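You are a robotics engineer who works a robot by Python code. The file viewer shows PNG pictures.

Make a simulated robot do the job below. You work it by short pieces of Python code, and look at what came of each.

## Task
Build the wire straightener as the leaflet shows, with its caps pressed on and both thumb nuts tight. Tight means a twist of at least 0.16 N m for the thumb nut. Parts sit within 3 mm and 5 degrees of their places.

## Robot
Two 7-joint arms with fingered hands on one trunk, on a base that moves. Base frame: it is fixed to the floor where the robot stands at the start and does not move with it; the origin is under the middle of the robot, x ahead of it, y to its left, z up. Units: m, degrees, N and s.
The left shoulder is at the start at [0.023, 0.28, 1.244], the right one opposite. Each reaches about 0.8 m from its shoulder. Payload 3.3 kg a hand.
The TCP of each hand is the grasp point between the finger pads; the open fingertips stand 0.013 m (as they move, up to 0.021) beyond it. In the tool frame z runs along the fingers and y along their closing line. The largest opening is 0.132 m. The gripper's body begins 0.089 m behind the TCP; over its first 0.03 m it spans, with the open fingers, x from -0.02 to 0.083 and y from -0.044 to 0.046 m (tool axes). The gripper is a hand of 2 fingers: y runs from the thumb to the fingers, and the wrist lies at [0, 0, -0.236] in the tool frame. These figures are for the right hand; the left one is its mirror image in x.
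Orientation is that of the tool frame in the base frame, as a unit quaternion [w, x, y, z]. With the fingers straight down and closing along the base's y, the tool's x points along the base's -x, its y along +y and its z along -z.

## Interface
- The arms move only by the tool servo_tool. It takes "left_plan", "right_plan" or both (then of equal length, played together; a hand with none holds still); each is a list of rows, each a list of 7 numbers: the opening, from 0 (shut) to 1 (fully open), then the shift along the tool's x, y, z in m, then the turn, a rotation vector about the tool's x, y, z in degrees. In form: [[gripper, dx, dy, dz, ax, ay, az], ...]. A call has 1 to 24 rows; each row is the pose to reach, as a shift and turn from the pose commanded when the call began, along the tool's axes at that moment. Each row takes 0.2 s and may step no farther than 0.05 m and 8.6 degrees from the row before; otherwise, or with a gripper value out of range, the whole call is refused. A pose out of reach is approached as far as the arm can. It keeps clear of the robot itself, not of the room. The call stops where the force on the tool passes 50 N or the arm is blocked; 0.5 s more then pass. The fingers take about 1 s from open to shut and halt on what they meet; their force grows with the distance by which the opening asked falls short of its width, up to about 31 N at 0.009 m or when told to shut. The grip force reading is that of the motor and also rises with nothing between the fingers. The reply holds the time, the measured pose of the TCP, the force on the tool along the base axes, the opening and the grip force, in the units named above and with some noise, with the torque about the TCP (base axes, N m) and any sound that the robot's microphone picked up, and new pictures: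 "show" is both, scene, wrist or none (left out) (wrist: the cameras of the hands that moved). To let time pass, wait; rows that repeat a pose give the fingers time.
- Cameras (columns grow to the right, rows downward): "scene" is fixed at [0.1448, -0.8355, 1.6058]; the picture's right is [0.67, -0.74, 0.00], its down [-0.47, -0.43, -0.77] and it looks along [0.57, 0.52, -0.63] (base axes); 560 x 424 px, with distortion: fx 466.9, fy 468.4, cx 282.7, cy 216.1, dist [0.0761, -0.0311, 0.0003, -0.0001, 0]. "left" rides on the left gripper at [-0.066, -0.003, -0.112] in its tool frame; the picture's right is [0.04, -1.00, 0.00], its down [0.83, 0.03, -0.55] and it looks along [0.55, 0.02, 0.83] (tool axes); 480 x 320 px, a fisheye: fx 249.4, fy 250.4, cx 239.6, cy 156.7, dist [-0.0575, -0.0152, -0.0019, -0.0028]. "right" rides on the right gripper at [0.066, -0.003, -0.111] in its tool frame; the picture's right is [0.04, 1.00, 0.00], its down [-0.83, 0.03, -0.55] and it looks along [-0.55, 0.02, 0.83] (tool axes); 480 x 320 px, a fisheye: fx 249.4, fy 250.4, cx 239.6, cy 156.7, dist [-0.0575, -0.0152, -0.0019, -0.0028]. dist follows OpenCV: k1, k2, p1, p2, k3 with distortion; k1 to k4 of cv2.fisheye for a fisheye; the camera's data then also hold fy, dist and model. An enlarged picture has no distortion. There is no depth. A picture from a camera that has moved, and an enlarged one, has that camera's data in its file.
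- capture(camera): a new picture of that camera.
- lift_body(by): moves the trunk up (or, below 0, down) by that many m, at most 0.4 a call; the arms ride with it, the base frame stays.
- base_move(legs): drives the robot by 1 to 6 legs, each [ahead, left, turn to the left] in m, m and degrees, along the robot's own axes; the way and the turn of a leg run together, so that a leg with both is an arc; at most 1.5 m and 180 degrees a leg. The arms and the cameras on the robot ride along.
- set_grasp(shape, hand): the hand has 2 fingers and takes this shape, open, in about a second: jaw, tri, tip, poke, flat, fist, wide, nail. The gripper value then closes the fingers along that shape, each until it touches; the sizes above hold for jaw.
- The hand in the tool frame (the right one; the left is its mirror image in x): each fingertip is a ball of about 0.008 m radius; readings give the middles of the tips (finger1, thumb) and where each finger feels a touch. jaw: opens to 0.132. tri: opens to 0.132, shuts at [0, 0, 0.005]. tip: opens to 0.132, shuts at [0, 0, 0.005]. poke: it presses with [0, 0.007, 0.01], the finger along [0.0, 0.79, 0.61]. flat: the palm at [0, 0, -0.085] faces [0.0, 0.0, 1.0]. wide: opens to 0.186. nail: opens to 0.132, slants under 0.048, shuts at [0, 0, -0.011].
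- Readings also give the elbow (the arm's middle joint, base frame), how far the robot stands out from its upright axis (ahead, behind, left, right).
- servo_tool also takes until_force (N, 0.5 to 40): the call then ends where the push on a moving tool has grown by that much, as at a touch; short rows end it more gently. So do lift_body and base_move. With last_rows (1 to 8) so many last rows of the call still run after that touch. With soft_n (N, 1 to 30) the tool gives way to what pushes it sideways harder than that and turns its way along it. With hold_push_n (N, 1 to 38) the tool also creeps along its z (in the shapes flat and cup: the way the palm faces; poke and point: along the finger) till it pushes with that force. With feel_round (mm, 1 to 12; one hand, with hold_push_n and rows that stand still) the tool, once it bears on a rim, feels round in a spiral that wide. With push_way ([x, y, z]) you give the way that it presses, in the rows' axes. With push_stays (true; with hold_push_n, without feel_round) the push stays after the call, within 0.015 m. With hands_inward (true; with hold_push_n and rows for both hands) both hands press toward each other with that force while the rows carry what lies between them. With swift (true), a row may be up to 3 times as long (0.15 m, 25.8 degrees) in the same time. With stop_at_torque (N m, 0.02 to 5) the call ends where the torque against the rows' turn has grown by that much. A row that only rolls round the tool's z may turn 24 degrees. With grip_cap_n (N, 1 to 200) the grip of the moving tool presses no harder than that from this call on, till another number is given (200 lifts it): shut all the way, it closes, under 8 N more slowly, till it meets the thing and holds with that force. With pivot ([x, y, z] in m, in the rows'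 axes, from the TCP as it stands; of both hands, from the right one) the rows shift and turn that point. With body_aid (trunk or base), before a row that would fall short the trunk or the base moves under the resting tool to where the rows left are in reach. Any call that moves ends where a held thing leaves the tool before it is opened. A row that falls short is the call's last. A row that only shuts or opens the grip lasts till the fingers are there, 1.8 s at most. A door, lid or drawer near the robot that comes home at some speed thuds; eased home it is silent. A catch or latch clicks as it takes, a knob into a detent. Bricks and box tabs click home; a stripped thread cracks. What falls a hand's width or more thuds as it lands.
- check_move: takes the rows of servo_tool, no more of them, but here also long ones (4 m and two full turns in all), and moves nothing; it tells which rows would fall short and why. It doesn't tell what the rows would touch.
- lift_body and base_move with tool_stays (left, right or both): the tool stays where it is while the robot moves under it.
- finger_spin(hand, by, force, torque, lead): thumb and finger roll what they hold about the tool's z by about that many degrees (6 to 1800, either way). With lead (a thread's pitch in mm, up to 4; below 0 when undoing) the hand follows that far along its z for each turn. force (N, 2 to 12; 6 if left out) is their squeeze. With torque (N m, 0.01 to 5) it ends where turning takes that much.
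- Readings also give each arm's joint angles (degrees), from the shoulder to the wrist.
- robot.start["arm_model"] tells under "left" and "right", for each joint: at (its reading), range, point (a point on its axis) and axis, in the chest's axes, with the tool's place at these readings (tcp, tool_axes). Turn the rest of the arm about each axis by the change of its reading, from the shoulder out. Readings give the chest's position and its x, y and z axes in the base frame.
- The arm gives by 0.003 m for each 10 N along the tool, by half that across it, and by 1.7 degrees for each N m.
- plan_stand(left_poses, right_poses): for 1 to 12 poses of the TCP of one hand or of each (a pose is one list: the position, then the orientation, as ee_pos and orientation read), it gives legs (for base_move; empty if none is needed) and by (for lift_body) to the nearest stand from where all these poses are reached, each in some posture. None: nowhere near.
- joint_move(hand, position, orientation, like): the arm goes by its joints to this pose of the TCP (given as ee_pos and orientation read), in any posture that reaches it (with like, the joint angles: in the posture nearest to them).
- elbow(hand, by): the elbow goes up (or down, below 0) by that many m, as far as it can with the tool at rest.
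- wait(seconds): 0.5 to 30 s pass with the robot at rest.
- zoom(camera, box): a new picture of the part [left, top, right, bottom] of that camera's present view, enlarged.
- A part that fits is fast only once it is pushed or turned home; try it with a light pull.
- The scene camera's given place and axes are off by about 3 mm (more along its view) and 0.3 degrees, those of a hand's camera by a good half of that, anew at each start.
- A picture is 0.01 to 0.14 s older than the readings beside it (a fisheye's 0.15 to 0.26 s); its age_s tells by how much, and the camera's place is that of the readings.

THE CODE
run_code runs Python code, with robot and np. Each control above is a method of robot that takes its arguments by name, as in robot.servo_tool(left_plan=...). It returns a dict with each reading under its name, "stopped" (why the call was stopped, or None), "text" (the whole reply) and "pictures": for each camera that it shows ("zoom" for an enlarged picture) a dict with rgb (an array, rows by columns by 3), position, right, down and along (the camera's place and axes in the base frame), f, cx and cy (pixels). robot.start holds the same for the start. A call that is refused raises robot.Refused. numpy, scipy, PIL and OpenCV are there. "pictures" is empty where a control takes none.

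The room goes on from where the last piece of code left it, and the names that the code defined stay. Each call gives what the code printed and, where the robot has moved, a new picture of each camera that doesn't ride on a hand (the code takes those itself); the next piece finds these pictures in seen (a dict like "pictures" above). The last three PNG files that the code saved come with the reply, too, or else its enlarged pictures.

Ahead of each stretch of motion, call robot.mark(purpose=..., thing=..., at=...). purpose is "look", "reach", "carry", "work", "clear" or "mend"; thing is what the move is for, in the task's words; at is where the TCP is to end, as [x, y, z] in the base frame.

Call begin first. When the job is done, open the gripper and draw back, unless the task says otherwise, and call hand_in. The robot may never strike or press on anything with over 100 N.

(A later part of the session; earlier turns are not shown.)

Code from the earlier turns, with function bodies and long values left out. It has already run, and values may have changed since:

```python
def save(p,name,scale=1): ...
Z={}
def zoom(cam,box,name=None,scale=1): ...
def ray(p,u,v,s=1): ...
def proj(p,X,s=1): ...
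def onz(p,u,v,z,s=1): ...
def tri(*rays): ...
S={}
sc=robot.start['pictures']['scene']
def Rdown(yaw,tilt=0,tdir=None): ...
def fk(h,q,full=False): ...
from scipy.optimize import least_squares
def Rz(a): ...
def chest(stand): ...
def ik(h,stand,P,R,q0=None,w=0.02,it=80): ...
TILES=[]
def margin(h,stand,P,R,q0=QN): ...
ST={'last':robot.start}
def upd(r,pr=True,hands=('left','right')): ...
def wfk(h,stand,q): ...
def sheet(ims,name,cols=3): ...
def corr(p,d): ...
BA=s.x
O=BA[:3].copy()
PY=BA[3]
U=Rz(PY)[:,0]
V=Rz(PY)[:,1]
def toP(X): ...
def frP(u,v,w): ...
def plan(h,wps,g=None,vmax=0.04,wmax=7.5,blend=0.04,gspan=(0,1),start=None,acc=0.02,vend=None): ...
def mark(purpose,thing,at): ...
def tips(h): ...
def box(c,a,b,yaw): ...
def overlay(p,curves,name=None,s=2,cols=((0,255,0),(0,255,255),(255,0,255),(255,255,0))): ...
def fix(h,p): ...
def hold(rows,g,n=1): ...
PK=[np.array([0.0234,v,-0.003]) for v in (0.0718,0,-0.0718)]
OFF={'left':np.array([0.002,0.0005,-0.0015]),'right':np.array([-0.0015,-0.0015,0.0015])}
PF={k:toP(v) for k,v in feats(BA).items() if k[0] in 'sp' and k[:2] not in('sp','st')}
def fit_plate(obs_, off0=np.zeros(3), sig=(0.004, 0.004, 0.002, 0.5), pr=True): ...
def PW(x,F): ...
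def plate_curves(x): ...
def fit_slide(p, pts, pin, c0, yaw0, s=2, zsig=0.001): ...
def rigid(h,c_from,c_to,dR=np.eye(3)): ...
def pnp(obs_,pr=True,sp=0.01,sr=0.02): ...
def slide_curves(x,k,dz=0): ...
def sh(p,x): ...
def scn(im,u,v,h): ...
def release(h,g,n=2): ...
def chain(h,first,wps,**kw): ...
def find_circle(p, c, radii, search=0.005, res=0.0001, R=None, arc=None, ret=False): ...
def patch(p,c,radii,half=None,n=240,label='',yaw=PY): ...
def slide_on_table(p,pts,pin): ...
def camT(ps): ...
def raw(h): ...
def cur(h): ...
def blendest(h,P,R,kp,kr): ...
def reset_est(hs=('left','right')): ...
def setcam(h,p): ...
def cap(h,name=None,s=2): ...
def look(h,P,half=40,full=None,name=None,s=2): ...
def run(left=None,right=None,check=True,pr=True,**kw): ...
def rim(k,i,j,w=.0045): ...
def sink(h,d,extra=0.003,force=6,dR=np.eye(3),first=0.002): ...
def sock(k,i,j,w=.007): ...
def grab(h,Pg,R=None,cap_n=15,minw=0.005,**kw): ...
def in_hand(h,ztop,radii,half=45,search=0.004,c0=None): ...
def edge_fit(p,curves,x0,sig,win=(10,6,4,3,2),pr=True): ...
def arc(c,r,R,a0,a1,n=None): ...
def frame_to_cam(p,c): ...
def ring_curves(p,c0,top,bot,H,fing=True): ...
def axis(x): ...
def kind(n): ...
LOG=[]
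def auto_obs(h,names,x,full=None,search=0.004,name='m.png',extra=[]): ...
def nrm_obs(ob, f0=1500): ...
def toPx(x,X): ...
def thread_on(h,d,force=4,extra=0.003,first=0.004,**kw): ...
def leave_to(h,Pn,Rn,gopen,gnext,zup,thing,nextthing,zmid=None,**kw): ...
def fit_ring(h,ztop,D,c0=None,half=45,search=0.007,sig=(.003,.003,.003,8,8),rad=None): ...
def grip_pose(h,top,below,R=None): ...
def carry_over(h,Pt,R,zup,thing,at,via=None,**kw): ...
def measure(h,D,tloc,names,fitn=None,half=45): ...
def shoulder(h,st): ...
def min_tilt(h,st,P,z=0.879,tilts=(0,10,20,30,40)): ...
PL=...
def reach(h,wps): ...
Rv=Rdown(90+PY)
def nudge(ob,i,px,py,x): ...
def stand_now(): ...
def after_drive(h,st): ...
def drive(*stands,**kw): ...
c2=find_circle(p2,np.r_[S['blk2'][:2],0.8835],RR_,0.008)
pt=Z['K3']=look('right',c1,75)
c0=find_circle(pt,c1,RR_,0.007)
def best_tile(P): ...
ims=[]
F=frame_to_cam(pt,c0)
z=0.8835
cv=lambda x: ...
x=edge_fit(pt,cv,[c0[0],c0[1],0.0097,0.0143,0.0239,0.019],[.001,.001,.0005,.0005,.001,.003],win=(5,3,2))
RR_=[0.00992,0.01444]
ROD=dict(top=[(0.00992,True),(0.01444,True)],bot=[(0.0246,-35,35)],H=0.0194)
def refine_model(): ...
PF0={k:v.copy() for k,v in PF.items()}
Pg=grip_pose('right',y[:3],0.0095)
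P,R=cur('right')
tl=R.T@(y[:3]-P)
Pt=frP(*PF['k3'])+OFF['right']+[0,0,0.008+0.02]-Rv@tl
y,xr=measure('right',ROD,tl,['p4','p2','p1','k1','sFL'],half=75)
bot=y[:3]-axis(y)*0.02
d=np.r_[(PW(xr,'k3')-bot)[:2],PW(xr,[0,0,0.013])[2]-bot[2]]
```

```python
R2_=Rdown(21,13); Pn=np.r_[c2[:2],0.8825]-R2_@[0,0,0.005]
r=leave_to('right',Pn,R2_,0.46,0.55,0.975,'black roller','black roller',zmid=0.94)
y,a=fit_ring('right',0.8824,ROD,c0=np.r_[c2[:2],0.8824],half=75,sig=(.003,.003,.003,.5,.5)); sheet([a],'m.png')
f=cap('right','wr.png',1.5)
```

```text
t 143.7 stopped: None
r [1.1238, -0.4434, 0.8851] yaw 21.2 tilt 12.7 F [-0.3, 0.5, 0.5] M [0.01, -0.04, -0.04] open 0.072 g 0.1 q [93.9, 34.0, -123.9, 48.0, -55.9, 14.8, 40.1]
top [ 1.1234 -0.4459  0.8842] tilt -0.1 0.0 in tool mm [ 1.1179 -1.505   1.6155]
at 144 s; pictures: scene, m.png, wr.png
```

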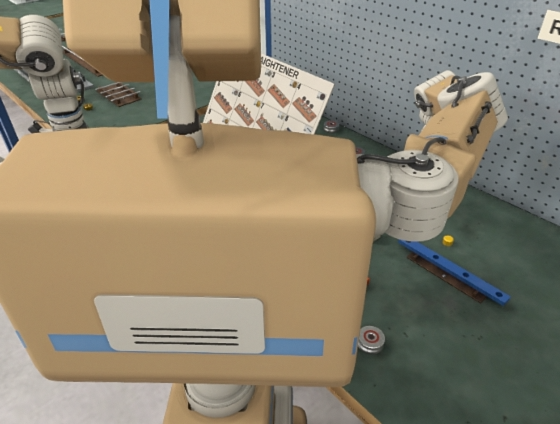

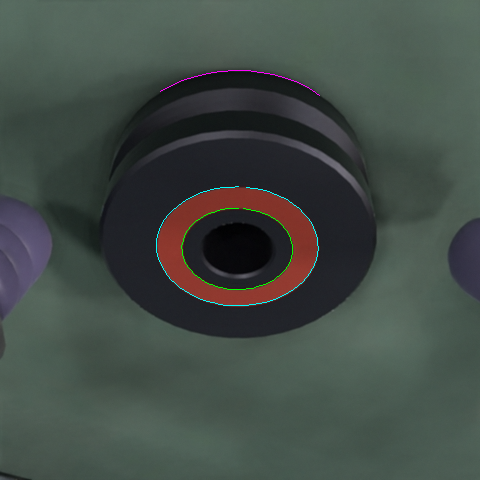

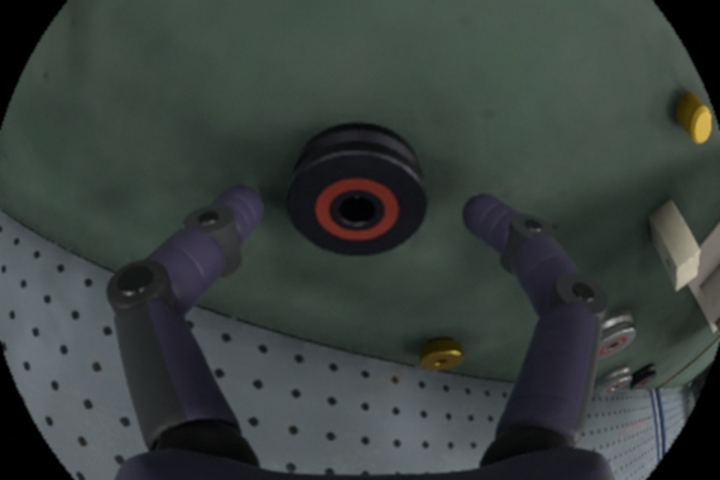

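```python
Z['B2']=look('right',[1.2,-0.02,0.92],45,f,'B2.png',1.6)
Z['N2']=look('right',S['nut2'],25,f)
Pg=grip_pose('right',y[:3],0.0095); mark('reach','black roller',Pg)
r=grab('right',Pg,cap_n=15,minw=0.03)
P,R=cur('right'); tl=R.T@(y[:3]-P); Rp=Rdown(90+PY,13)
OFF['right']=np.array([0.001,-0.0025,0.0007])
Pt=frP(*PF['k2'])+OFF['right']+[0,0,0.008+0.02]-Rp@tl
r=carry_over('right',Pt,Rp,0.965,'black roller',Pt-[0,0,0.04])
y,xr=measure('right',ROD,tl,['p3','p1','k1','k3','sFL','sBL'],half=75)
bot=y[:3]-axis(y)*0.02; print('to tip mm',(PW(xr,'k2')-bot)*1000)
save(Z['B2'],'B2.png',1.6)
```

```text
t 146.1 stopped: None
r [1.1218, -0.4485, 0.8781] yaw 21.3 tilt 12.7 F [0.1, 1.6, 0.0] M [-0.01, 0.0, -0.01] open 0.0441 g 15.2 q [93.3, 34.8, -123.6, 49.0, -55.3, 13.9, 40.2]
t 150.5 stopped: None
r [0.7431, -0.3387, 0.9487] yaw 84.7 tilt 12.9 F [-0.3, 0.6, -2.0] M [-0.03, 0.0, 0.01] open 0.0439 g 14.4 q [107.4, 23.3, -110.4, 130.0, -63.2, -8.2, 59.6]
top [ 0.7418 -0.3362  0.951 ] tilt -3.0 -0.1 in tool mm [-2.9196  1.905  -2.0427]
plate off mm [ 0.944  -2.1408  0.804 ] dyaw 0.13 res px [-4.6  8.9 -0.3 -0.5  0.8 -0.1  1.3 -5.7  1.4 -0.2  4.9 -2.4]
to tip mm [ 1.735   0.4212 -6.0029]
at 150 s; pictures: scene, m2.png, m.png, B2.png
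```

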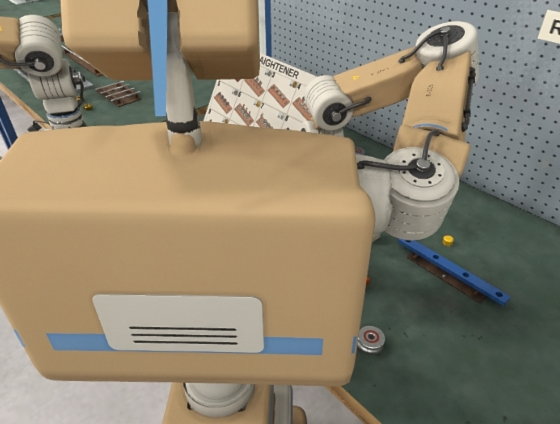

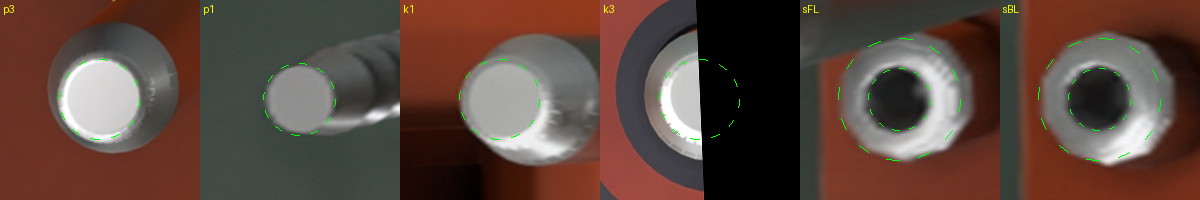

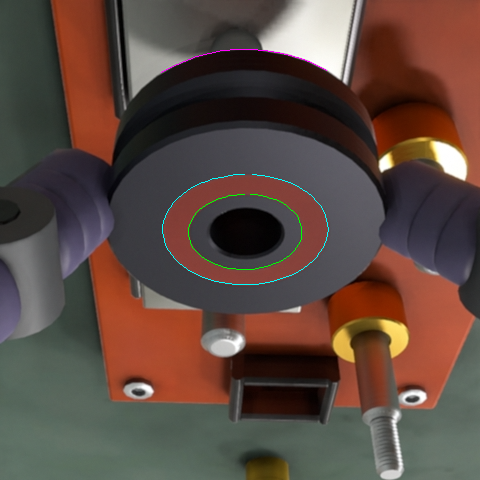

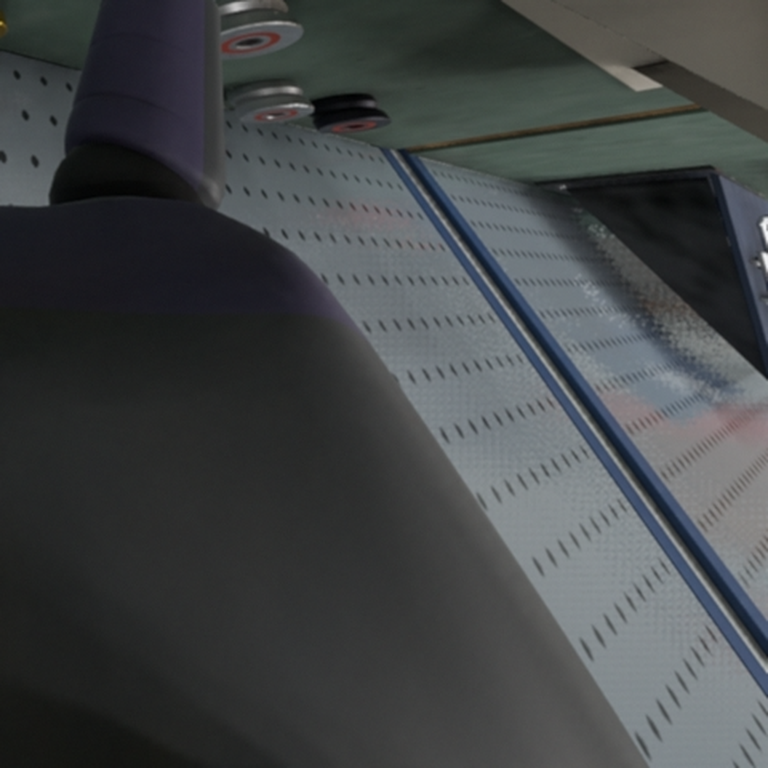

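```python
ob=LOG[-1][1]; del ob[3]
xr=fit_plate(nrm_obs(ob),OFF['right'])
d=np.r_[(PW(xr,'k2')-bot)[:2],PW(xr,[0,0,0.013])[2]-bot[2]]; print(d*1000)
assert np.linalg.norm(d[:2])<0.0035
mark('carry','black roller',cur('right')[0]+d)
r=thread_on('right',d,force=7,first=0.003,extra=0.002)
look('right',cur('right')[0],75,None,'o.png',1);
print(tri(ray(Z['B2'],352,126,1.6),ray(Z['B1'],610,296,2)),tri(ray(Z['B2'],273,117,1.6),ray(Z['B1'],521,245,2)),onz(Z['B2'],352,126,0.8835,1.6),onz(Z['B2'],273,117,0.8835,1.6),onz(Z['B2'],250,42,0.8835,1.6))
print('foot far corner',onz(Z['B2'],637,91,0.866,1.6),'gusset foot',onz(Z['B2'],637,66,0.866,1.6),onz(Z['B2'],665,62,0.866,1.6))
```

```text
plate off mm [ 1.1029 -3.2987  1.617 ] dyaw 0.06 res px [ 0.4  0.4 -0.8  1.1 -1.8 -0.4  0.9  0.4  1.8 -2.3]
[  1.8918  -0.7658 -35.5659]
t 152.5 stopped: None
r [0.7451, -0.3389, 0.9121] yaw 84.7 tilt 13.3 F [0.0, -2.3, 2.5] M [-0.01, 0.02, -0.03] open 0.0439 g 14.9 q [101.3, 22.8, -113.3, 127.4, -61.6, -15.0, 56.0]
went mm [  1.8137  -0.5896 -37.1763] of -35.6
(array([1.2507, 0.0497, 0.883 ]), [0.37, 0.37]) (array([ 1.257 , -0.0462,  0.884 ]), [0.58, 0.58]) [1.2487 0.045  0.8835] [ 1.2594 -0.0415  0.8835] [ 1.1696 -0.2025  0.8835]
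foot far corner [1.1285 0.2197 0.866 ] gusset foot [1.1072 0.1349 0.866 ] [1.0964 0.1401 0.866 ]
at 153 s; pictures: scene, o.png
```

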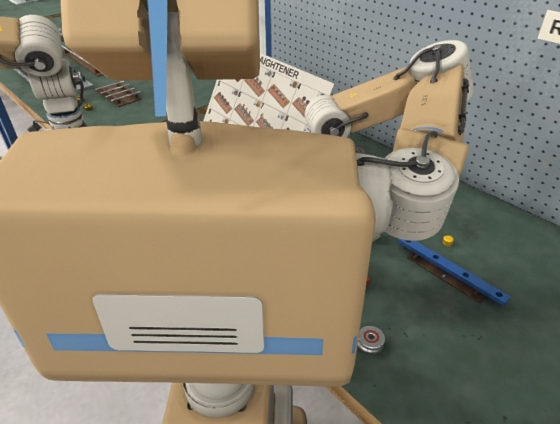

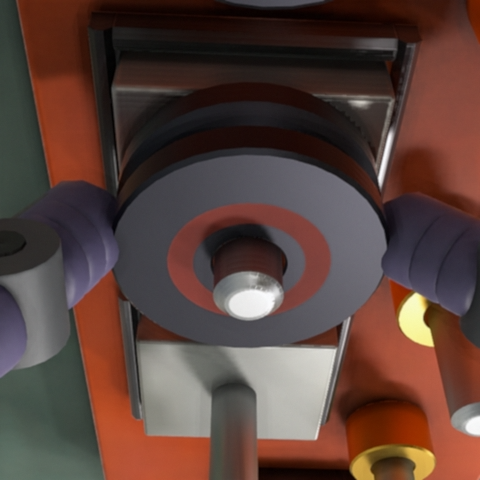

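```python
scC=corr(sc,BA[22:28])
FRc=toP(scn('c',20,503,0)); FLc=toP(scn('e',828,398,0)); print('front corners',FRc,FLc)
zt=corr(zoom('scene',[300,65,360,110]),BA[22:28]); save(zt,'o.png',1)
def on_v(p,u,v,vv,s=1):
    o,d=ray(p,u,v,s); t=(vv-toP(o)[1])/(d@V); return toP(o+t*d)
print('top R',on_v(scC,333.5,82.5,FRc[1]),'top L',on_v(scC,229.5,40.5,FLc[1]))
print('wall',toP(scn('c',217,37,0)),toP(scn('c',1118,458,0)),'gusset',toP(scn('c',172,285,0.004)),on_v(corr(Z['c'],BA[22:28]),153,187,toP(scn('c',172,285,0.004))[1],2))
for k,P in (('blk3',[1.2507,0.0497,0.883]),('st3',[1.257,-0.046,0.883]),('st2',[1.1696,-0.2025,.883]),('nut2',S['nut2'])): S[k]=np.array(P); print(k,toP(P))
print('edge',toP(scn('b',382,838,0)),toP(scn('e',58,550,0)),'legs',toP([0.678,0.329,0]),toP([0.571,-0.869,0]))
```

```text
front corners [ 0.163   0.1742 -0.02  ] [ 0.1587  0.5881 -0.02  ]
top R [0.3089 0.1742 0.2461] top L [0.3061 0.5881 0.2437]
wall [ 0.5461  0.4196 -0.02  ] [ 0.5496 -0.1379 -0.02  ] gusset [ 0.3364  0.2501 -0.016 ] [0.3201 0.2501 0.0453]
blk3 [0.4932 0.4308 0.0021]
st3 [0.5084 0.3361 0.0021]
st2 [0.4361 0.1721 0.0021]
nut2 [ 0.5072  0.0457 -0.005 ]
edge [-0.154  -0.0987 -0.02  ] [-0.1518  0.7033 -0.02  ] legs [-0.1031  0.6553 -0.8809] [-0.0975 -0.5475 -0.8809]
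at 153 s; pictures: o.png
```

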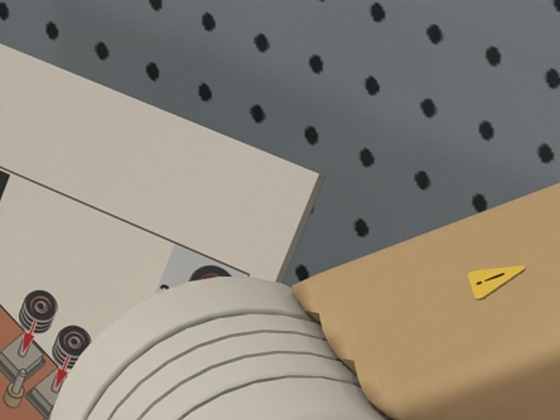

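```python
def seg2d(p,a,b):
    d=b-a; t=np.clip(((p-a)@d)/(d@d),0,1); return np.linalg.norm(p-a-t[:,None]*d,axis=1)
def d_leaf(X):
    Q=(np.atleast_2d(X)-O)@Rz(PY); uw=Q[:,[0,2]]
    db=np.hypot(seg2d(uw,np.array([.161,-.02]),np.array([.309,.246])),np.maximum(0,np.abs(Q[:,1]-.381)-.208))-0.004
    dg=np.hypot(seg2d(uw,np.array([.338,-.016]),np.array([.283,.195])),np.minimum(np.abs(Q[:,1]-.25),np.abs(Q[:,1]-.512)))-0.003
    return np.minimum(db,dg)
def d_wall(X): return 0.546-((np.atleast_2d(X)-O)@U)
def spheres(h,pt,P,R,g=0.072,held=0):
    L=lambda a,b,r,n=6:[(a+(b-a)*t,r) for t in np.linspace(0,1,n)]
    sx=1 if h=='right' else -1; T_=lambda *v:P+R@np.array(v)
    out={'upper':L(pt[1],pt[3],0.06),'fore':L(pt[3],pt[4],0.052,9),'wrist':L(pt[4],pt[5],0.05,3)+L(pt[5],T_(0,0,-0.125),0.046,5),
         'cam':[(T_(sx*0.066,0,-0.111),0.025)],'fing':sum([L(T_(0,s*(g/2+.008),0.005),T_(0,s*0.06,-0.04),0.013,3)+L(T_(0,s*.06,-.04),T_(0,s*.035,-0.1),0.022,3) for s in(1,-1)],[])}
    if held: out['held']=[(T_(0,0,0.005),held)]
    return out
def clearance(h,pt,P,R,**kw):
    o={}
    for k,v in spheres(h,pt,P,R,**kw).items():
        X=np.array([a for a,b in v]); rr=np.array([b for a,b in v]); o[k]=((d_leaf(X)-rr).min(),(d_wall(X)-rr).min())
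    return o
def standP(u,v,hd,lift): p=frP(u,v,0); return (float(p[0]),float(p[1]),hd,lift)
def evalpose(st,P,R,q0=[100,60,-125,50,-50,10,60]):
    q,e,pt=ik('right',st,P,R,q0,it=40); c=clearance('right',pt,P,R)
    return q,e,min(v[0] for v in c.values()),min(v[1] for v in c.values()),min(c,key=lambda k:c[k][0])
for name in ('blk3','st3'):
  res=[]
  for hd in (65,75,84.6,95):
    for v in (0.2,0.27,0.33):
      for lift in (0,0.06,0.12):
        st=standP(-0.288,v,hd,lift)
        for tilt in (5,12,20,28):
            R=Rdown(PY,tilt); P=np.r_[S[name][:2],0.873]-R@[0,0,0.005]
            q,e,cl,cw,who=evalpose(st,P,R)
            if e[0]<1 and e[1]<0.5 and q[3]>20: res.append((round(min(cl,cw+0.01),3),hd,v,lift,tilt,round(cl,3),who,round(cw,3),q.round().astype(int)))
  res.sort(key=lambda t:-t[0]); print(name)
  for t in res[:8]: print('  ',*t)
```

```text
blk3
   0.044 75 0.33 0.06 12 0.047 fore 0.034 [  72   81 -110   54  -50    9   61]
   0.044 84.6 0.27 0.06 12 0.046 fore 0.034 [  69   87 -114   53  -45   13   67]
   0.044 84.6 0.33 0.06 12 0.051 fore 0.034 [  80   97 -126   61  -42   11   64]
   0.044 84.6 0.33 0.12 12 0.046 fore 0.034 [  44   84 -116   53  -18   19   83]
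   0.043 75 0.33 0.12 12 0.043 fore 0.034 [  56   71 -109   41  -37   17   67]
   0.043 95 0.27 0.06 12 0.043 fore 0.034 [ 109  108 -138   51  -54    5   50]
   0.039 84.6 0.27 0.12 12 0.039 fore 0.034 [  49   76 -112   42  -30   21   78]
   0.039 95 0.27 0.12 12 0.039 fore 0.034 [  24   84 -119   49    3   24  105]
st3
   0.035 65 0.33 0.06 20 0.036 fore 0.025 [  73   81 -109   63  -44   -4   58]
   0.035 65 0.33 0.12 20 0.035 fore 0.025 [  58   72 -108   52  -33    2   62]
   0.035 75 0.2 0.06 20 0.035 fore 0.025 [  72   77 -108   56  -47   -2   65]
   0.035 75 0.27 0.06 20 0.039 fore 0.025 [  72   89 -113   66  -41   -3   64]
   0.035 75 0.27 0.12 20 0.037 fore 0.025 [  53   79 -111   56  -28    3   72]
   0.035 75 0.33 0.06 20 0.039 fore 0.025 [  79   97 -124   71  -37   -2   60]
   0.035 75 0.33 0.12 20 0.037 fore 0.025 [  49   85 -116   61  -18    4   74]
   0.035 84.6 0.2 0.06 20 0.038 fore 0.025 [  72   93 -119   65  -39    0   70]
at 153 s; pictures: none, as the robot has not moved
```

```python
C=standP(-0.289,0.30,80,0.07); print(C, toP(shoulder('right',C)))
def evalrows(st,rows,q0,every=1,pr=True,**kw):
    q=np.array(q0,float); out=[]
    for i,(g,P,R) in enumerate(rows):
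        q,e,pt=ik('right',st,P,R,q,it=20); c=clearance('right',pt,P,R,**kw); who=min(c,key=lambda k:c[k][0])
        out.append((e[0],c[who][0],min(v[1] for v in c.values())))
        if pr and i%every==0: print(i,toP(P).round(2),q.round().astype(int),'err %.0f'%e[0],'leaf %.3f %s'%(c[who][0],who),'wall %.3f'%out[-1][2])
    return np.array(out)
def Wp(u,v,z): return np.r_[frP(u,v,0)[:2],z]
start=(Wp(0.03,0.60,1.15),Rdown(85,10))
wps=[(Wp(0.2,0.52,1.195),Rdown(45,22)),(Wp(0.40,0.44,1.195),Rdown(PY,25)),(Wp(0.47,0.431,1.10),Rdown(PY,15)),(Wp(0.488,0.431,0.93),Rdown(PY,12))]
rows=plan('right',wps,start=start,vmax=0.035,blend=0.06)
evalrows(C,rows,[125,40,-120,110,-70,20,50],2);
```

```text
(0.45968289256099215, -0.007301384226764018, 80, 0.07) [-0.0078  0.303   0.4311]
0 [0.04 0.6  0.27] [ 140   50 -114  135  -77   21   79] err 0 leaf 0.190 fing wall 0.276
2 [0.09 0.57 0.29] [ 153   59 -122  142  -82   22   86] err 0 leaf 0.152 fing wall 0.251
4 [0.15 0.54 0.3 ] [ 168   58 -139  142  -82   20   93] err 18 leaf 0.111 fing wall 0.253
6 [0.21 0.52 0.31] [ 168   51 -145  142  -82   17  108] err 54 leaf 0.072 fing wall 0.273
8 [0.27 0.49 0.31] [ 168   44 -145  142  -82   21  124] err 103 leaf 0.049 fing wall 0.238
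10 [0.32 0.47 0.31] [ 168   38 -145  142  -82   26  139] err 159 leaf 0.046 fing wall 0.193
12 [0.38 0.45 0.31] [ 168   35 -145  142  -82   29  153] err 216 leaf 0.072 fing wall 0.149
14 [0.43 0.44 0.28] [ 168   38 -145  142  -82   29  156] err 272 leaf 0.082 cam wall 0.103
16 [0.46 0.43 0.22] [ 168   44 -145  142  -82   28  155] err 320 leaf 0.057 cam wall 0.070
18 [0.48 0.43 0.15] [ 168   49 -145  142  -82   26  154] err 357 leaf 0.048 cam wall 0.053
20 [0.48 0.43 0.09] [ 168   53 -145  142  -82   24  153] err 393 leaf 0.019 wrist wall 0.043
22 [0.49 0.43 0.05] [ 168   56 -145  142  -82   24  152] err 416 leaf 0.014 wrist wall 0.038
at 153 s; pictures: none, as the robot has not moved
```

```python
for z in (0.885,0.9): print('neighbour leaflet',toP(onz(Z['rr'],543,260,z,2)),toP(onz(Z['rr'],583,317,z,2)),'its bench corner',toP(onz(Z['rr'],482,97,z,2)))
C=standP(-0.289,0.31,77,0.06)
Rc_=Rdown(PY,14); Pc_=Wp(0.465,0.431,0.955)
q,e,cl,cw,who=evalpose(C,Pc_,Rc_); print(q.round(),e,cl,cw,who)
Bn=stand_now(); print(Bn)
def xfer(P,R,s0,s1):
    D=Rz(s1[2]-s0[2]); return np.r_[s1[:2],s1[3]]+D@(P-np.r_[s0[:2],s0[3]]),D@R
Bl=(*Bn[:3],0.06)
Pb_,Rb_=xfer(Pc_,Rc_,C,Bl); print('pre-pose at B',Pb_,toP(Pb_))
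def sweep(q,stands,pr=True,**kw):
    worst=[9,9]
    for a,b in zip(stands[:-1],stands[1:]):
        th=b[2]-a[2]; d=Rz(-a[2]-th/2)@np.array([b[0]-a[0],b[1]-a[1],0])/np.sinc(np.radians(th/2)/np.pi)
        for t in np.linspace(0,1,9):
            c=np.r_[a[:2],0]+Rz(a[2]+th*t/2)@d*t*np.sinc(np.radians(th*t/2)/np.pi); st=(c[0],c[1],a[2]+th*t,b[3])
            cc,CC=chest(st); P,R,ax,pt=fk('right',q,True); P=cc+CC@P; R=CC@R; pt=pt@CC.T+cc
            o=clearance('right',pt,P,R,**kw); who=min(o,key=lambda k:o[k][0]); w=min(v[1] for v in o.values())
            worst=[min(worst[0],o[who][0]),min(worst[1],w)]
            if pr: print('base uv',toP(c)[:2].round(3),'hd %.0f'%st[2],'tcp',toP(P).round(3),'leaf %.3f %s wall %.3f'%(o[who][0],who,w))
    return worst
print(sweep(q,[Bl,C]))
```

```text
neighbour leaflet [ 0.1424 -0.6553  0.0041] [ 0.3195 -0.6531  0.0041] its bench corner [-0.1816 -0.6046  0.0041]
neighbour leaflet [ 0.111  -0.6339  0.0191] [ 0.2801 -0.6319  0.0191] its bench corner [-0.1985 -0.5856  0.0191]
[  96.   93. -108.   73.  -71.   -9.   62.] (np.float64(4.002966042486721e-13), np.float64(3.874608265601983e-14)) 0.05986919014199758 0.06524023694995822 wrist
(0.4095, -0.4414, 39.6, 0.0030000000000000027)
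pre-pose at B [ 1.0452 -0.8646  0.955 ] [ 0.3741 -0.4987  0.0741]
base uv [-0.298 -0.137] hd 40 tcp [ 0.374 -0.499  0.074] leaf 0.586 wrist wall 0.121
base uv [-0.281 -0.083] hd 44 tcp [ 0.419 -0.389  0.074] leaf 0.483 wrist wall 0.081
base uv [-0.269 -0.027] hd 49 tcp [ 0.454 -0.275  0.074] leaf 0.381 wrist wall 0.051
base uv [-0.26   0.029] hd 54 tcp [ 0.48  -0.159  0.074] leaf 0.282 wrist wall 0.029
base uv [-0.257  0.086] hd 58 tcp [ 0.496 -0.041  0.074] leaf 0.190 wrist wall 0.018
base uv [-0.258  0.143] hd 63 tcp [0.503 0.077 0.074] leaf 0.117 wrist wall 0.016
base uv [-0.264  0.199] hd 68 tcp [0.5   0.196 0.074] leaf 0.092 wrist wall 0.024
base uv [-0.274  0.255] hd 72 tcp [0.487 0.314 0.074] leaf 0.080 wrist wall 0.041
base uv [-0.289  0.31 ] hd 77 tcp [0.465 0.431 0.074] leaf 0.060 wrist wall 0.065
[np.float64(0.059871263491149254), np.float64(0.016012654812848325)]
at 153 s; pictures: none, as the robot has not moved
```

```python
C1=standP(-0.30,-0.04,77,0.06)
Ppre=Pb_+[0,0,-0.035]; P,R=cur('right')
mark('clear','black roller',np.r_[P[:2],0.985])
rows=chain('right',release('right',0.46),[(np.r_[P[:2],0.985],None),(np.r_[0.93,-0.60,0.98],Rdown(15,14)),(Ppre,Rb_)],g=0.52,gspan=(0.3,0.8),blend=0.05,vmax=0.04)
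print(len(rows)); reach('right',[r_[1:] for r_ in rows[::2]]+[rows[-1][1:]])
mark('reach','black roller',Ppre)
r=run(right=rows)
r=upd(robot.lift_body(by=0.06)); reset_est(); print(stand_now())
Bl=stand_now(); print(sweep(r['right_joint angles'],[Bl,C1,C],pr=False), 'model tcp',wfk('right',Bl,r['right_joint angles'])[0],'elbow',r['right_elbow'])
```

```text
23
right hand would fall short: row 8, 9, 10, 11, 12, 13 (row 8: joint 3, 5 at its end (1 is at the shoulder); short by 0.014 m and 2.0 degrees; another posture of the arm reaches the last pose; with body_aid the robot looks for a place from which the rows are in reach)
CHECK: right hand would fall short: row 15, 16, 17, 18, 19, 20, 21, 22, 23 (row 15: joint 3, 5 at its end (1 is at the shoulder); short by 0.013 m and 2.0 degrees; another posture of the arm reaches the last pose; with body_aid the robot looks for a place from which the rows are in reach)
right fingertips at the last pose, as now bent (base frame): [[1.066, -0.844, 0.914], [1.026, -0.888, 0.915]]
Traceback (most recent call last):
  File "code82", line 8, in <module>
    r=run(right=rows)
  File "code44", line 37, in run
    if check!='warn': raise RuntimeError('out of reach')
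                      ^^^^^^^^^^^^^^^^^^^^^^^^^^^^^^^^^^
RuntimeError: out of reach
at 153 s; pictures: scene
```

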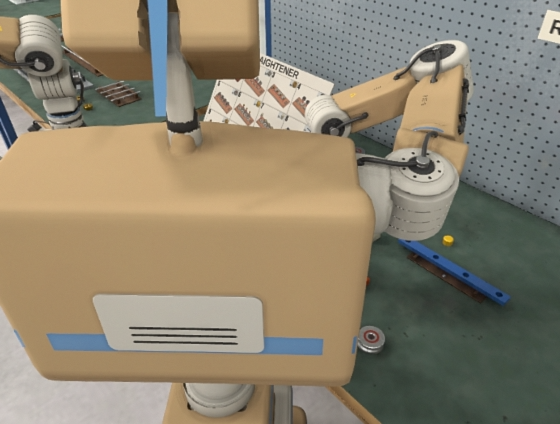

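```python
P,R=cur('right')
for lift,tilt in ((0.06,14),(0.06,20),(0.09,14),(0.09,20)):
    Cx=(*C[:3],lift); Bx=(*Bn[:3],lift); dz=np.array([0,0,lift])
    Pb_,Rb_=xfer(Wp(0.465,0.431,0.955),Rdown(PY,tilt),Cx,Bx)
    Pg_,Rg_=xfer(np.r_[S['blk3'][:2],0.876],Rdown(PY,tilt),Cx,Bx)
    print(lift,tilt,evalpose(Cx,Wp(0.465,0.431,0.955),Rdown(PY,tilt)),evalpose(Cx,np.r_[S['blk3'][:2],0.876],Rdown(PY,tilt)),sep='\n    ')
    reach('right',[(np.r_[P[:2],0.97],R),(np.r_[0.93,-0.60,0.99]-dz,Rdown(15,tilt)),(Pb_-dz,Rb_),(Pg_-dz,Rg_)])
```

```text
0.06
    14
    (array([  95.693 ,   93.4715, -107.7629,   72.7092,  -70.9729,   -8.8301,   61.7352]), (np.float64(4.002966042486721e-13), np.float64(3.874608265601983e-14)), np.float64(0.05986919014199758), np.float64(0.06524023694995822), 'wrist')
    (array([  70.9666,   81.8902, -109.571 ,   55.3722,  -48.2236,    6.1584,   63.742 ]), (np.float64(3.477763656540197e-13), np.float64(2.9917072573689403e-14)), np.float64(0.0425759957637677), np.float64(0.03702842246600317), 'fore')
every row is in reach
0.06
    20
    (array([  94.9678,   96.2619, -108.0733,   81.9274,  -68.5015,  -17.042 ,   67.2503]), (np.float64(3.3306690738754696e-13), np.float64(3.1913964729473865e-14)), np.float64(0.03641485377038006), np.float64(0.06628989928337144), 'wrist')
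    (array([  71.5235,   85.231 , -110.4287,   65.7799,  -44.9403,   -4.897 ,   68.4905]), (np.float64(2.6766507790745725e-13), np.float64(2.2984401470544303e-14)), np.float64(0.03190555298499246), np.float64(0.03807808479941639), 'fore')
right hand would fall short: row 2 (row 2: joint 3, 4 at its end (1 is at the shoulder); short by 0.167 m and 36.0 degrees; another posture of the arm reaches the last pose; with body_aid the robot looks for a place from which the rows are in reach)
0.09
    14
    (array([  88.3712,   91.4241, -110.0257,   71.7351,  -62.4345,   -5.6499,   64.0606]), (np.float64(1.7772239894833365e-13), np.float64(2.6864238880915343e-14)), np.float64(0.059868517636530436), np.float64(0.06524023694995822), 'wrist')
    (array([  62.8307,   77.4905, -109.3433,   50.4437,  -41.6291,    9.7288,   66.9346]), (np.float64(2.288783399261119e-13), np.float64(1.4430410864263566e-14)), np.float64(0.04183490999630975), np.float64(0.03702842246600317), 'fore')
every row is in reach
0.09
    20
    (array([  88.1429,   93.9475, -110.7662,   80.4521,  -59.8016,  -14.7642,   68.9833]), (np.float64(2.0955000055363632e-13), np.float64(2.727212612433314e-14)), np.float64(0.03641518321980951), np.float64(0.06628989928337144), 'wrist')
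    (array([  63.1248,   80.8349, -109.6755,   61.0636,  -38.568 ,   -2.1346,   71.232 ]), (np.float64(1.2412670766236365e-13), np.float64(3.01081024475173e-14)), np.float64(0.03072481308211133), np.float64(0.03807808479941639), 'fore')
every row is in reach
at 153 s; pictures: scene
```

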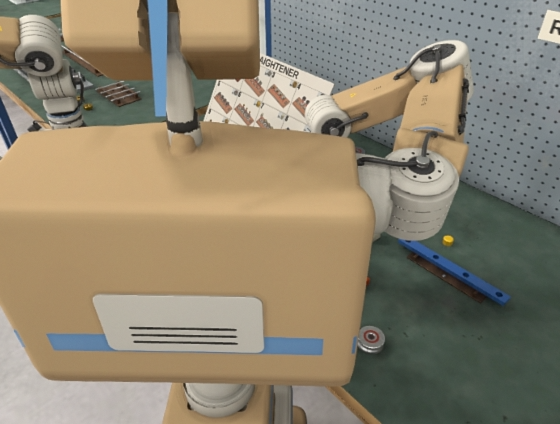

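```python
P,R=cur('right')
mark('clear','black roller',P+[0,0,0.08])
r=run(right=release('right',0.46))
r=upd(robot.lift_body(by=0.08)); reset_est(); Bl=stand_now(); print(Bl)
C=(*C[:3],Bl[3]); C1=(*C1[:3],Bl[3]); Rc_=Rdown(PY,14)
Pb_,Rb_=xfer(Wp(0.465,0.431,0.955),Rc_,C,Bl)
mark('reach','black roller',Pb_)
r=run(right=plan('right',[(np.r_[0.98,-0.54,0.99],Rdown(25,14)),(Pb_,Rb_)],g=0.52,blend=0.15,vmax=0.04))
print(sweep(r['right_joint angles'],[Bl,C1,C],pr=False), 'model tcp',wfk('right',Bl,r['right_joint angles'])[0],'elbow',r['right_elbow'])
```

```text
t 154.6 stopped: None
r [0.7454, -0.3389, 0.9119] yaw 84.7 tilt 13.3 F [-0.5, -0.5, -0.1] M [0.01, -0.01, 0.02] open 0.0605 g 0.0 q [101.4, 22.8, -113.2, 127.4, -61.7, -14.8, 56.2]
t 156.1 stopped: None
l [0.4748, 0.0191, 1.0981] yaw 122.6 tilt 0.1 F [0.1, -0.9, 0.8] M [0.03, 0.01, 0.02] open 0.0724 g 0.0 q [117.2, 47.3, -107.8, 118.3, -83.6, 16.8, -28.3]
r [0.7466, -0.341, 0.9906] yaw 84.6 tilt 13.2 F [0.1, -0.6, -0.3] M [0.0, 0.0, 0.0] open 0.0604 g 0.2 q [84.0, 26.4, -91.6, 125.7, -81.8, -18.0, 53.0]
(0.4095, -0.4414, 39.6, 0.08399999999999996)
t 161.1 stopped: None
r [1.0446, -0.8634, 0.9556] yaw -42.7 tilt 14.1 F [0.4, 0.0, 0.2] M [0.01, 0.01, 0.02] open 0.0671 g 0.0 q [80.3, 93.0, -100.7, 74.2, -64.3, -6.9, 64.9]
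[np.float64(0.043810308331815075), np.float64(0.05487571307687374)] model tcp [ 1.0371 -0.868   0.9551] elbow [0.8038, -0.8579, 1.3213]
at 161 s; pictures: scene
```

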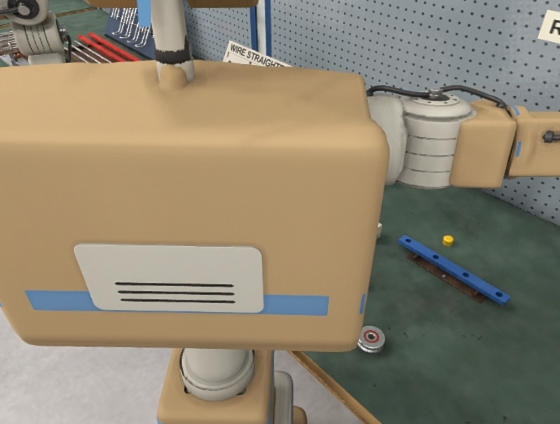

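```python
mark('reach','black roller',Wp(0.465,0.431,0.955))
r=drive(C1,C)
f=cap('right','wr.png',1.5)
def clear_now(**kw):
    r=ST['last']; st=stand_now(); cc,CC=chest(st); P,R,ax,pt=fk('right',r['right_joint angles'],True); pt=pt@CC.T+cc; Pm=cc+CC@P
    Pr,Rr=raw('right'); pt[3:]+=Pr-Pm
    print({k:np.round(v,3).tolist() for k,v in clearance('right',pt,Pr,Rr,**kw).items()})
clear_now()
y,a=fit_ring('right',None,ROD,c0=S['blk3'],half=45,search=0.012,sig=(.003,.003,.003,.5,.5)); sheet([a],'m.png')
```

```text
t 165.9 stopped: None
l [0.2379, 0.41, 1.1007] yaw 159.4 tilt 0.0 F [-0.3, -0.7, 0.1] M [0.01, 0.0, 0.02] open 0.0724 g 0.0 q [117.0, 47.4, -107.5, 118.1, -83.9, 16.8, -28.6]
r [1.2213, 0.0425, 0.9554] yaw -6.1 tilt 14.0 F [-0.4, -0.5, 0.0] M [0.0, -0.01, -0.01] open 0.0672 g 0.0 q [80.3, 93.1, -100.7, 74.4, -64.2, -6.8, 64.9]
base [0.4633, 0.01, 76.8] [-0.609, 0.152]
{'upper': [0.131, 0.2], 'fore': [0.099, 0.096], 'wrist': [0.06, 0.066], 'cam': [0.066, 0.147], 'fing': [0.125, 0.067]}
top [1.2482 0.0486 0.8833] tilt -0.1 0.3 in tool mm [-7.8359  9.117  76.2382]
at 166 s; pictures: scene, wr.png, m.png
```

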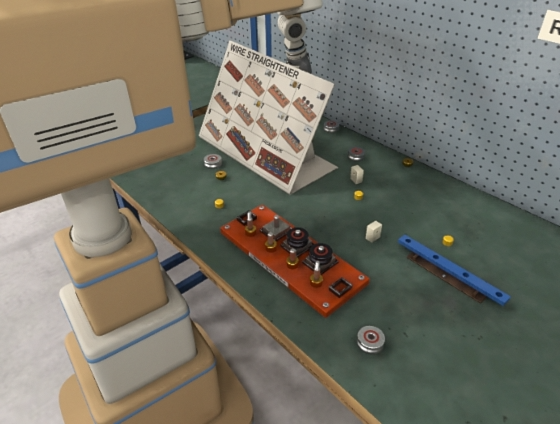

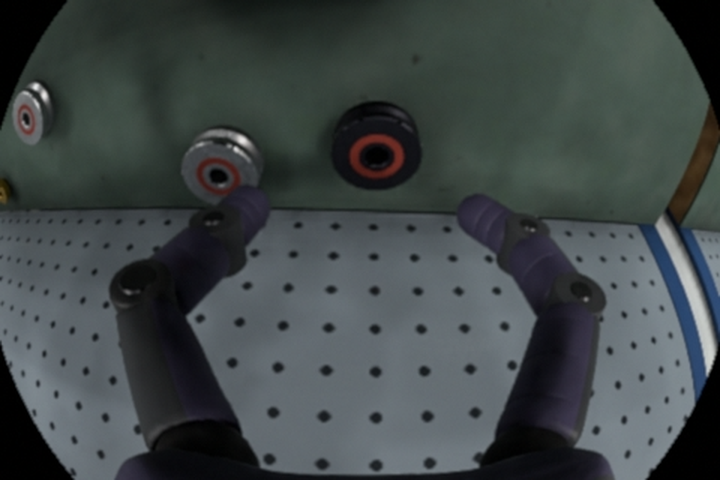

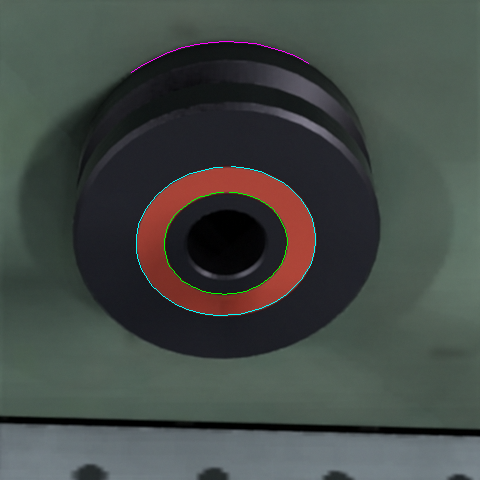

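```python
for k in ('st3','st2'):
    p=look('right',S[k],35,f); S[k]=find_circle(p,np.r_[S[k][:2],0.8833],RR_,0.01); print(k,S[k])
Pg=grip_pose('right',y[:3],0.0095,Rc_); mark('reach','black roller',Pg)
r=run(right=plan('right',[(Pg+[-0.003,0,0.014],Rc_)],vmax=0.02,acc=0.01),g=None) if False else run(right=plan('right',[(Pg+[-0.002,0,0.014],Rc_)],vmax=0.02,acc=0.01))
clear_now()
y,a=fit_ring('right',None,ROD,c0=y[:3],half=70,sig=(.003,.003,.003,.5,.5))
z=zoom('scene',[230,0,350,90]); sheet([a,z['rgb']],'m.png')
```

```text
st3 [ 1.254  -0.0455  0.8833]
st2 [ 1.1708 -0.2017  0.8833]
t 167.6 stopped: None
r [1.244, 0.0499, 0.8924] yaw -5.1 tilt 13.9 F [-0.8, -1.1, 0.2] M [0.01, -0.03, 0.01] open 0.0672 g 0.0 q [68.6, 82.0, -108.1, 58.1, -47.5, 4.4, 65.1]
{'upper': [0.105, 0.202], 'fore': [0.056, 0.086], 'wrist': [0.06, 0.044], 'cam': [0.091, 0.125], 'fing': [0.127, 0.045]}
top [1.2475 0.0487 0.883 ] tilt -0.1 0.0 in tool mm [-0.4083 -0.0451  9.9851]
at 168 s; pictures: scene, m.png
```

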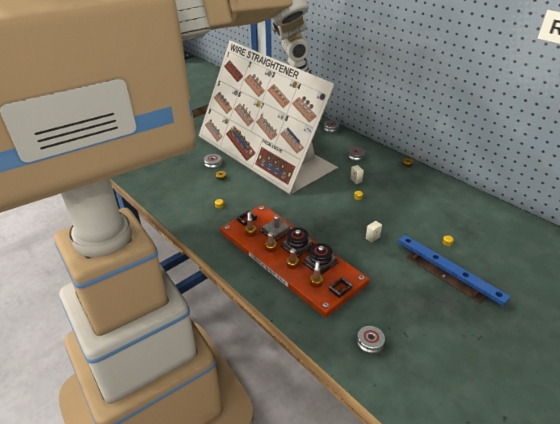

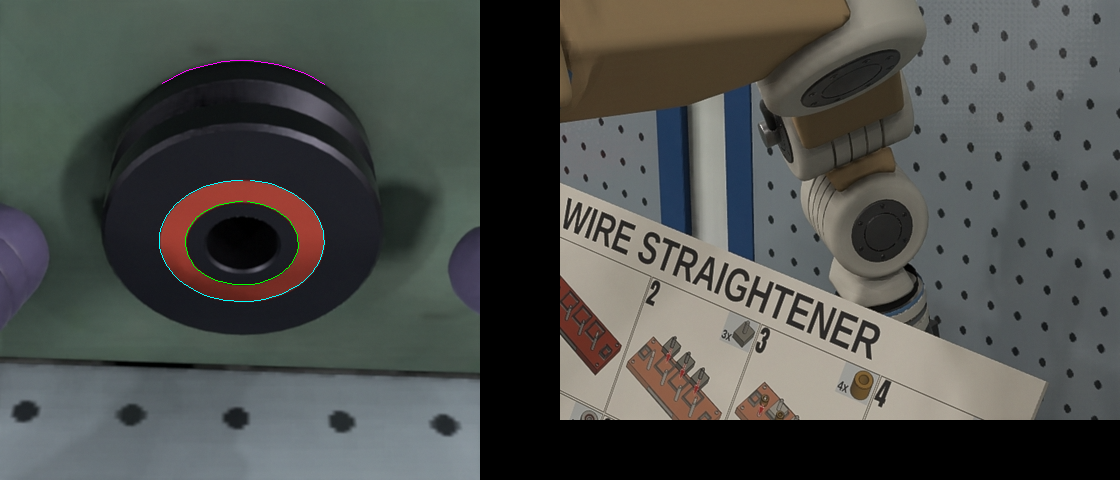

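```python
Pg=grip_pose('right',y[:3],0.0095); mark('reach','black roller',Pg)
r=grab('right',Pg,cap_n=15,minw=0.03); clear_now()
P,R=cur('right'); tl=R.T@(y[:3]-P)
mark('carry','black roller',frP(*PF['k1']))
r=run(right=plan('right',[(P+[-0.003,0,0.035],None),(Wp(0.462,0.431,0.955),Rc_)],vmax=0.025,acc=0.012,blend=0.03))
Cn=stand_now()
for v,hd in ((-0.19,77),(-0.21,77),(-0.2,65),(-0.18,55)):
    st=standP(-0.292,v,hd,Cn[3])
    print(v,hd,toP(shoulder('right',st)).round(3),{k:[int(margin('right',st,np.r_[PL[k][:2],z],Rdown(84.6,14),[90,25,-100,125,-70,-10,90])) for z in(0.915,0.985)] for k in('k1','p1','p2','p3')})
print(sweep(r['right_joint angles'],[Cn,standP(-0.292,-0.2,77,Cn[3])],pr=False,held=0.026))
```

```text
t 170.0 stopped: None
r [1.2466, 0.0506, 0.8791] yaw -5.1 tilt 13.9 F [0.0, -0.2, -0.4] M [0.01, 0.01, -0.01] open 0.0436 g 15.1 q [65.5, 80.0, -108.8, 55.5, -44.3, 6.3, 66.4]
{'upper': [0.098, 0.203], 'fore': [0.046, 0.086], 'wrist': [0.056, 0.041], 'cam': [0.09, 0.123], 'fing': [0.126, 0.043]}
t 171.7 stopped: None
r [1.2206, 0.0516, 0.9542] yaw -5.6 tilt 13.9 F [0.0, -0.3, -2.1] M [-0.02, -0.01, -0.02] open 0.0436 g 14.6 q [78.2, 91.9, -98.7, 74.0, -64.2, -6.9, 65.4]
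-0.19 77 [-0.011 -0.202  0.445] {'k1': [14, 3], 'p1': [16, 12], 'p2': [6, -19], 'p3': [-24, -65]}
-0.21 77 [-0.011 -0.222  0.445] {'k1': [18, 8], 'p1': [17, 14], 'p2': [10, -5], 'p3': [-13, -52]}
-0.2 65 [-0.02  -0.27   0.445] {'k1': [20, 16], 'p1': [19, 16], 'p2': [16, 11], 'p3': [5, -21]}
-0.18 55 [-0.036 -0.296  0.445] {'k1': [21, 17], 'p1': [20, 17], 'p2': [17, 16], 'p3': [11, -4]}
[np.float64(0.04707551691072998), np.float64(0.057286547033750496)]
at 172 s; pictures: scene
```

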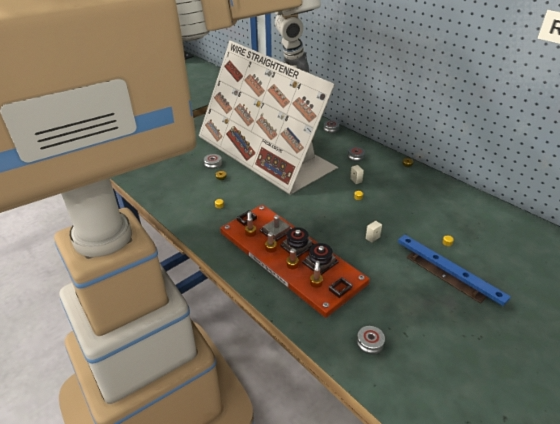

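```python
B2=standP(-0.305,-0.19,65,Cn[3]); print(sweep(ST['last']['right_joint angles'],[Cn,B2],pr=False,held=0.026))
mark('carry','black roller',frP(*PF['k1']))
r=drive(B2)
Rp=Rdown(90+PY,14)
Pt=frP(*PF['k1'])+OFF['right']+[0,0,0.010+0.02]-Rp@tl
P,R=cur('right'); print(toP(P))
rows=plan('right',[(Wp(0.27,-0.04,0.985),Rdown(35,14)),(np.r_[Pt[:2],0.985],Rp),(Pt,None)],vmax=0.035,blend=0.05)
evalrows(stand_now(),rows,r['right_joint angles'],3,held=0.026)
r=run(right=rows)
f=cap('right','wr.png',1.5)
y,xr=measure('right',ROD,tl,['p2','sFL','sBL'],half=75)
bot=y[:3]-axis(y)*0.02; print('to tip mm',(PW(xr,'k1')-bot)*1000)
save(f,'wr.png',1.5)
```

```text
[np.float64(0.05586064762142737), np.float64(0.044833858848271985)]
t 175.0 stopped: None
l [0.2577, -0.0493, 1.1004] yaw 148.1 tilt 0.1 F [-0.4, 0.4, -0.4] M [-0.03, 0.0, 0.03] open 0.0724 g 0.0 q [117.0, 47.4, -107.5, 118.0, -83.9, 16.7, -28.7]
r [1.1503, -0.5939, 0.9534] yaw -16.8 tilt 13.9 F [0.0, -0.6, -2.6] M [0.01, -0.01, 0.05] open 0.0436 g 15.1 q [78.2, 91.9, -98.7, 74.0, -64.2, -6.8, 65.4]
base [0.3967, -0.4908, 65.6] [-0.609, 0.152]
[ 0.4535 -0.2194  0.0725]
0 [ 0.45 -0.21  0.07] [ 76  93 -96  76 -63  -7  65] err 0 leaf 0.335 wrist wall 0.072
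3 [ 0.38 -0.15  0.09] [ 71  93 -87  98 -67 -14  64] err 0 leaf 0.254 fing wall 0.141
6 [ 0.3  -0.07  0.1 ] [ 71  87 -81 111 -74 -18  63] err 0 leaf 0.175 fing wall 0.197
9 [ 0.22 -0.02  0.1 ] [ 77  76 -85 122 -78 -20  64] err 0 leaf 0.149 fing wall 0.228
12 [0.13 0.02 0.1 ] [ 88  61 -98 129 -77 -21  67] err 0 leaf 0.143 held wall 0.238
15 [0.04 0.06 0.1 ] [  93   43 -107  127  -70  -20   63] err 0 leaf 0.150 fing wall 0.275
t 179.7 stopped: None
r [0.7508, -0.267, 0.9492] yaw 84.5 tilt 13.8 F [-0.3, -0.6, -2.7] M [0.03, 0.04, 0.03] open 0.0431 g 15.0 q [90.2, 38.3, -111.1, 122.4, -65.3, -23.8, 61.2]
top [ 0.749  -0.2646  0.9527] tilt -3.3 -0.2 in tool mm [-3.1616  1.7256 -2.3135]
plate off mm [ 1.4586 -4.1115  0.8713] dyaw -0.44 res px [-1.3  0.7  4.3  3.  -1.8 -4.4]
to tip mm [ 2.6219 -2.7248 -7.6579]
at 180 s; pictures: scene, m2.png, m.png, wr.png
```

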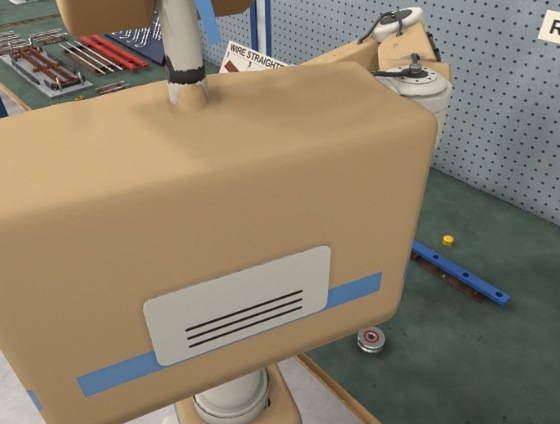

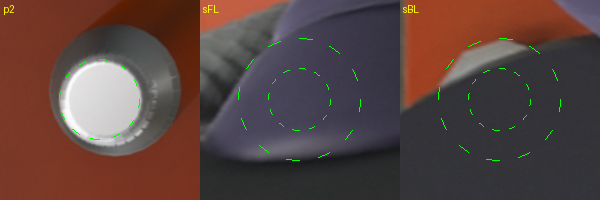

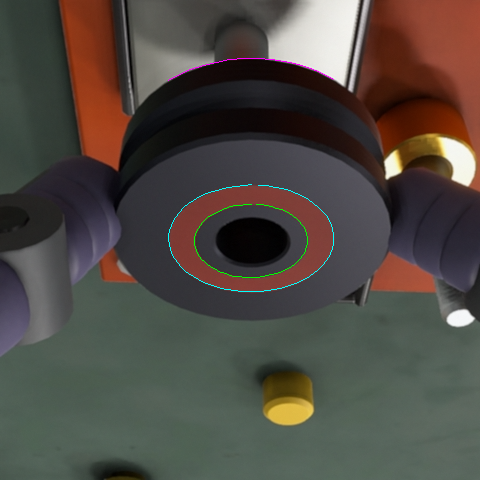

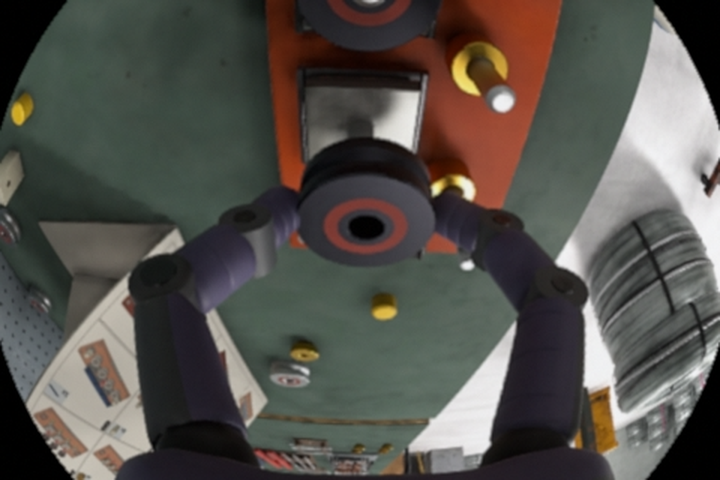

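```python
LOG.pop()
ob=auto_obs('right',['p2','p1'],np.r_[OFF['right'],0],name='m2.png')
Z['S1']=look('right',frP(*PK[0])+[0,-0.012,0.016],55,None,'o.png',1.6)
```

```text
at 180 s; pictures: m2.png, o.png
```

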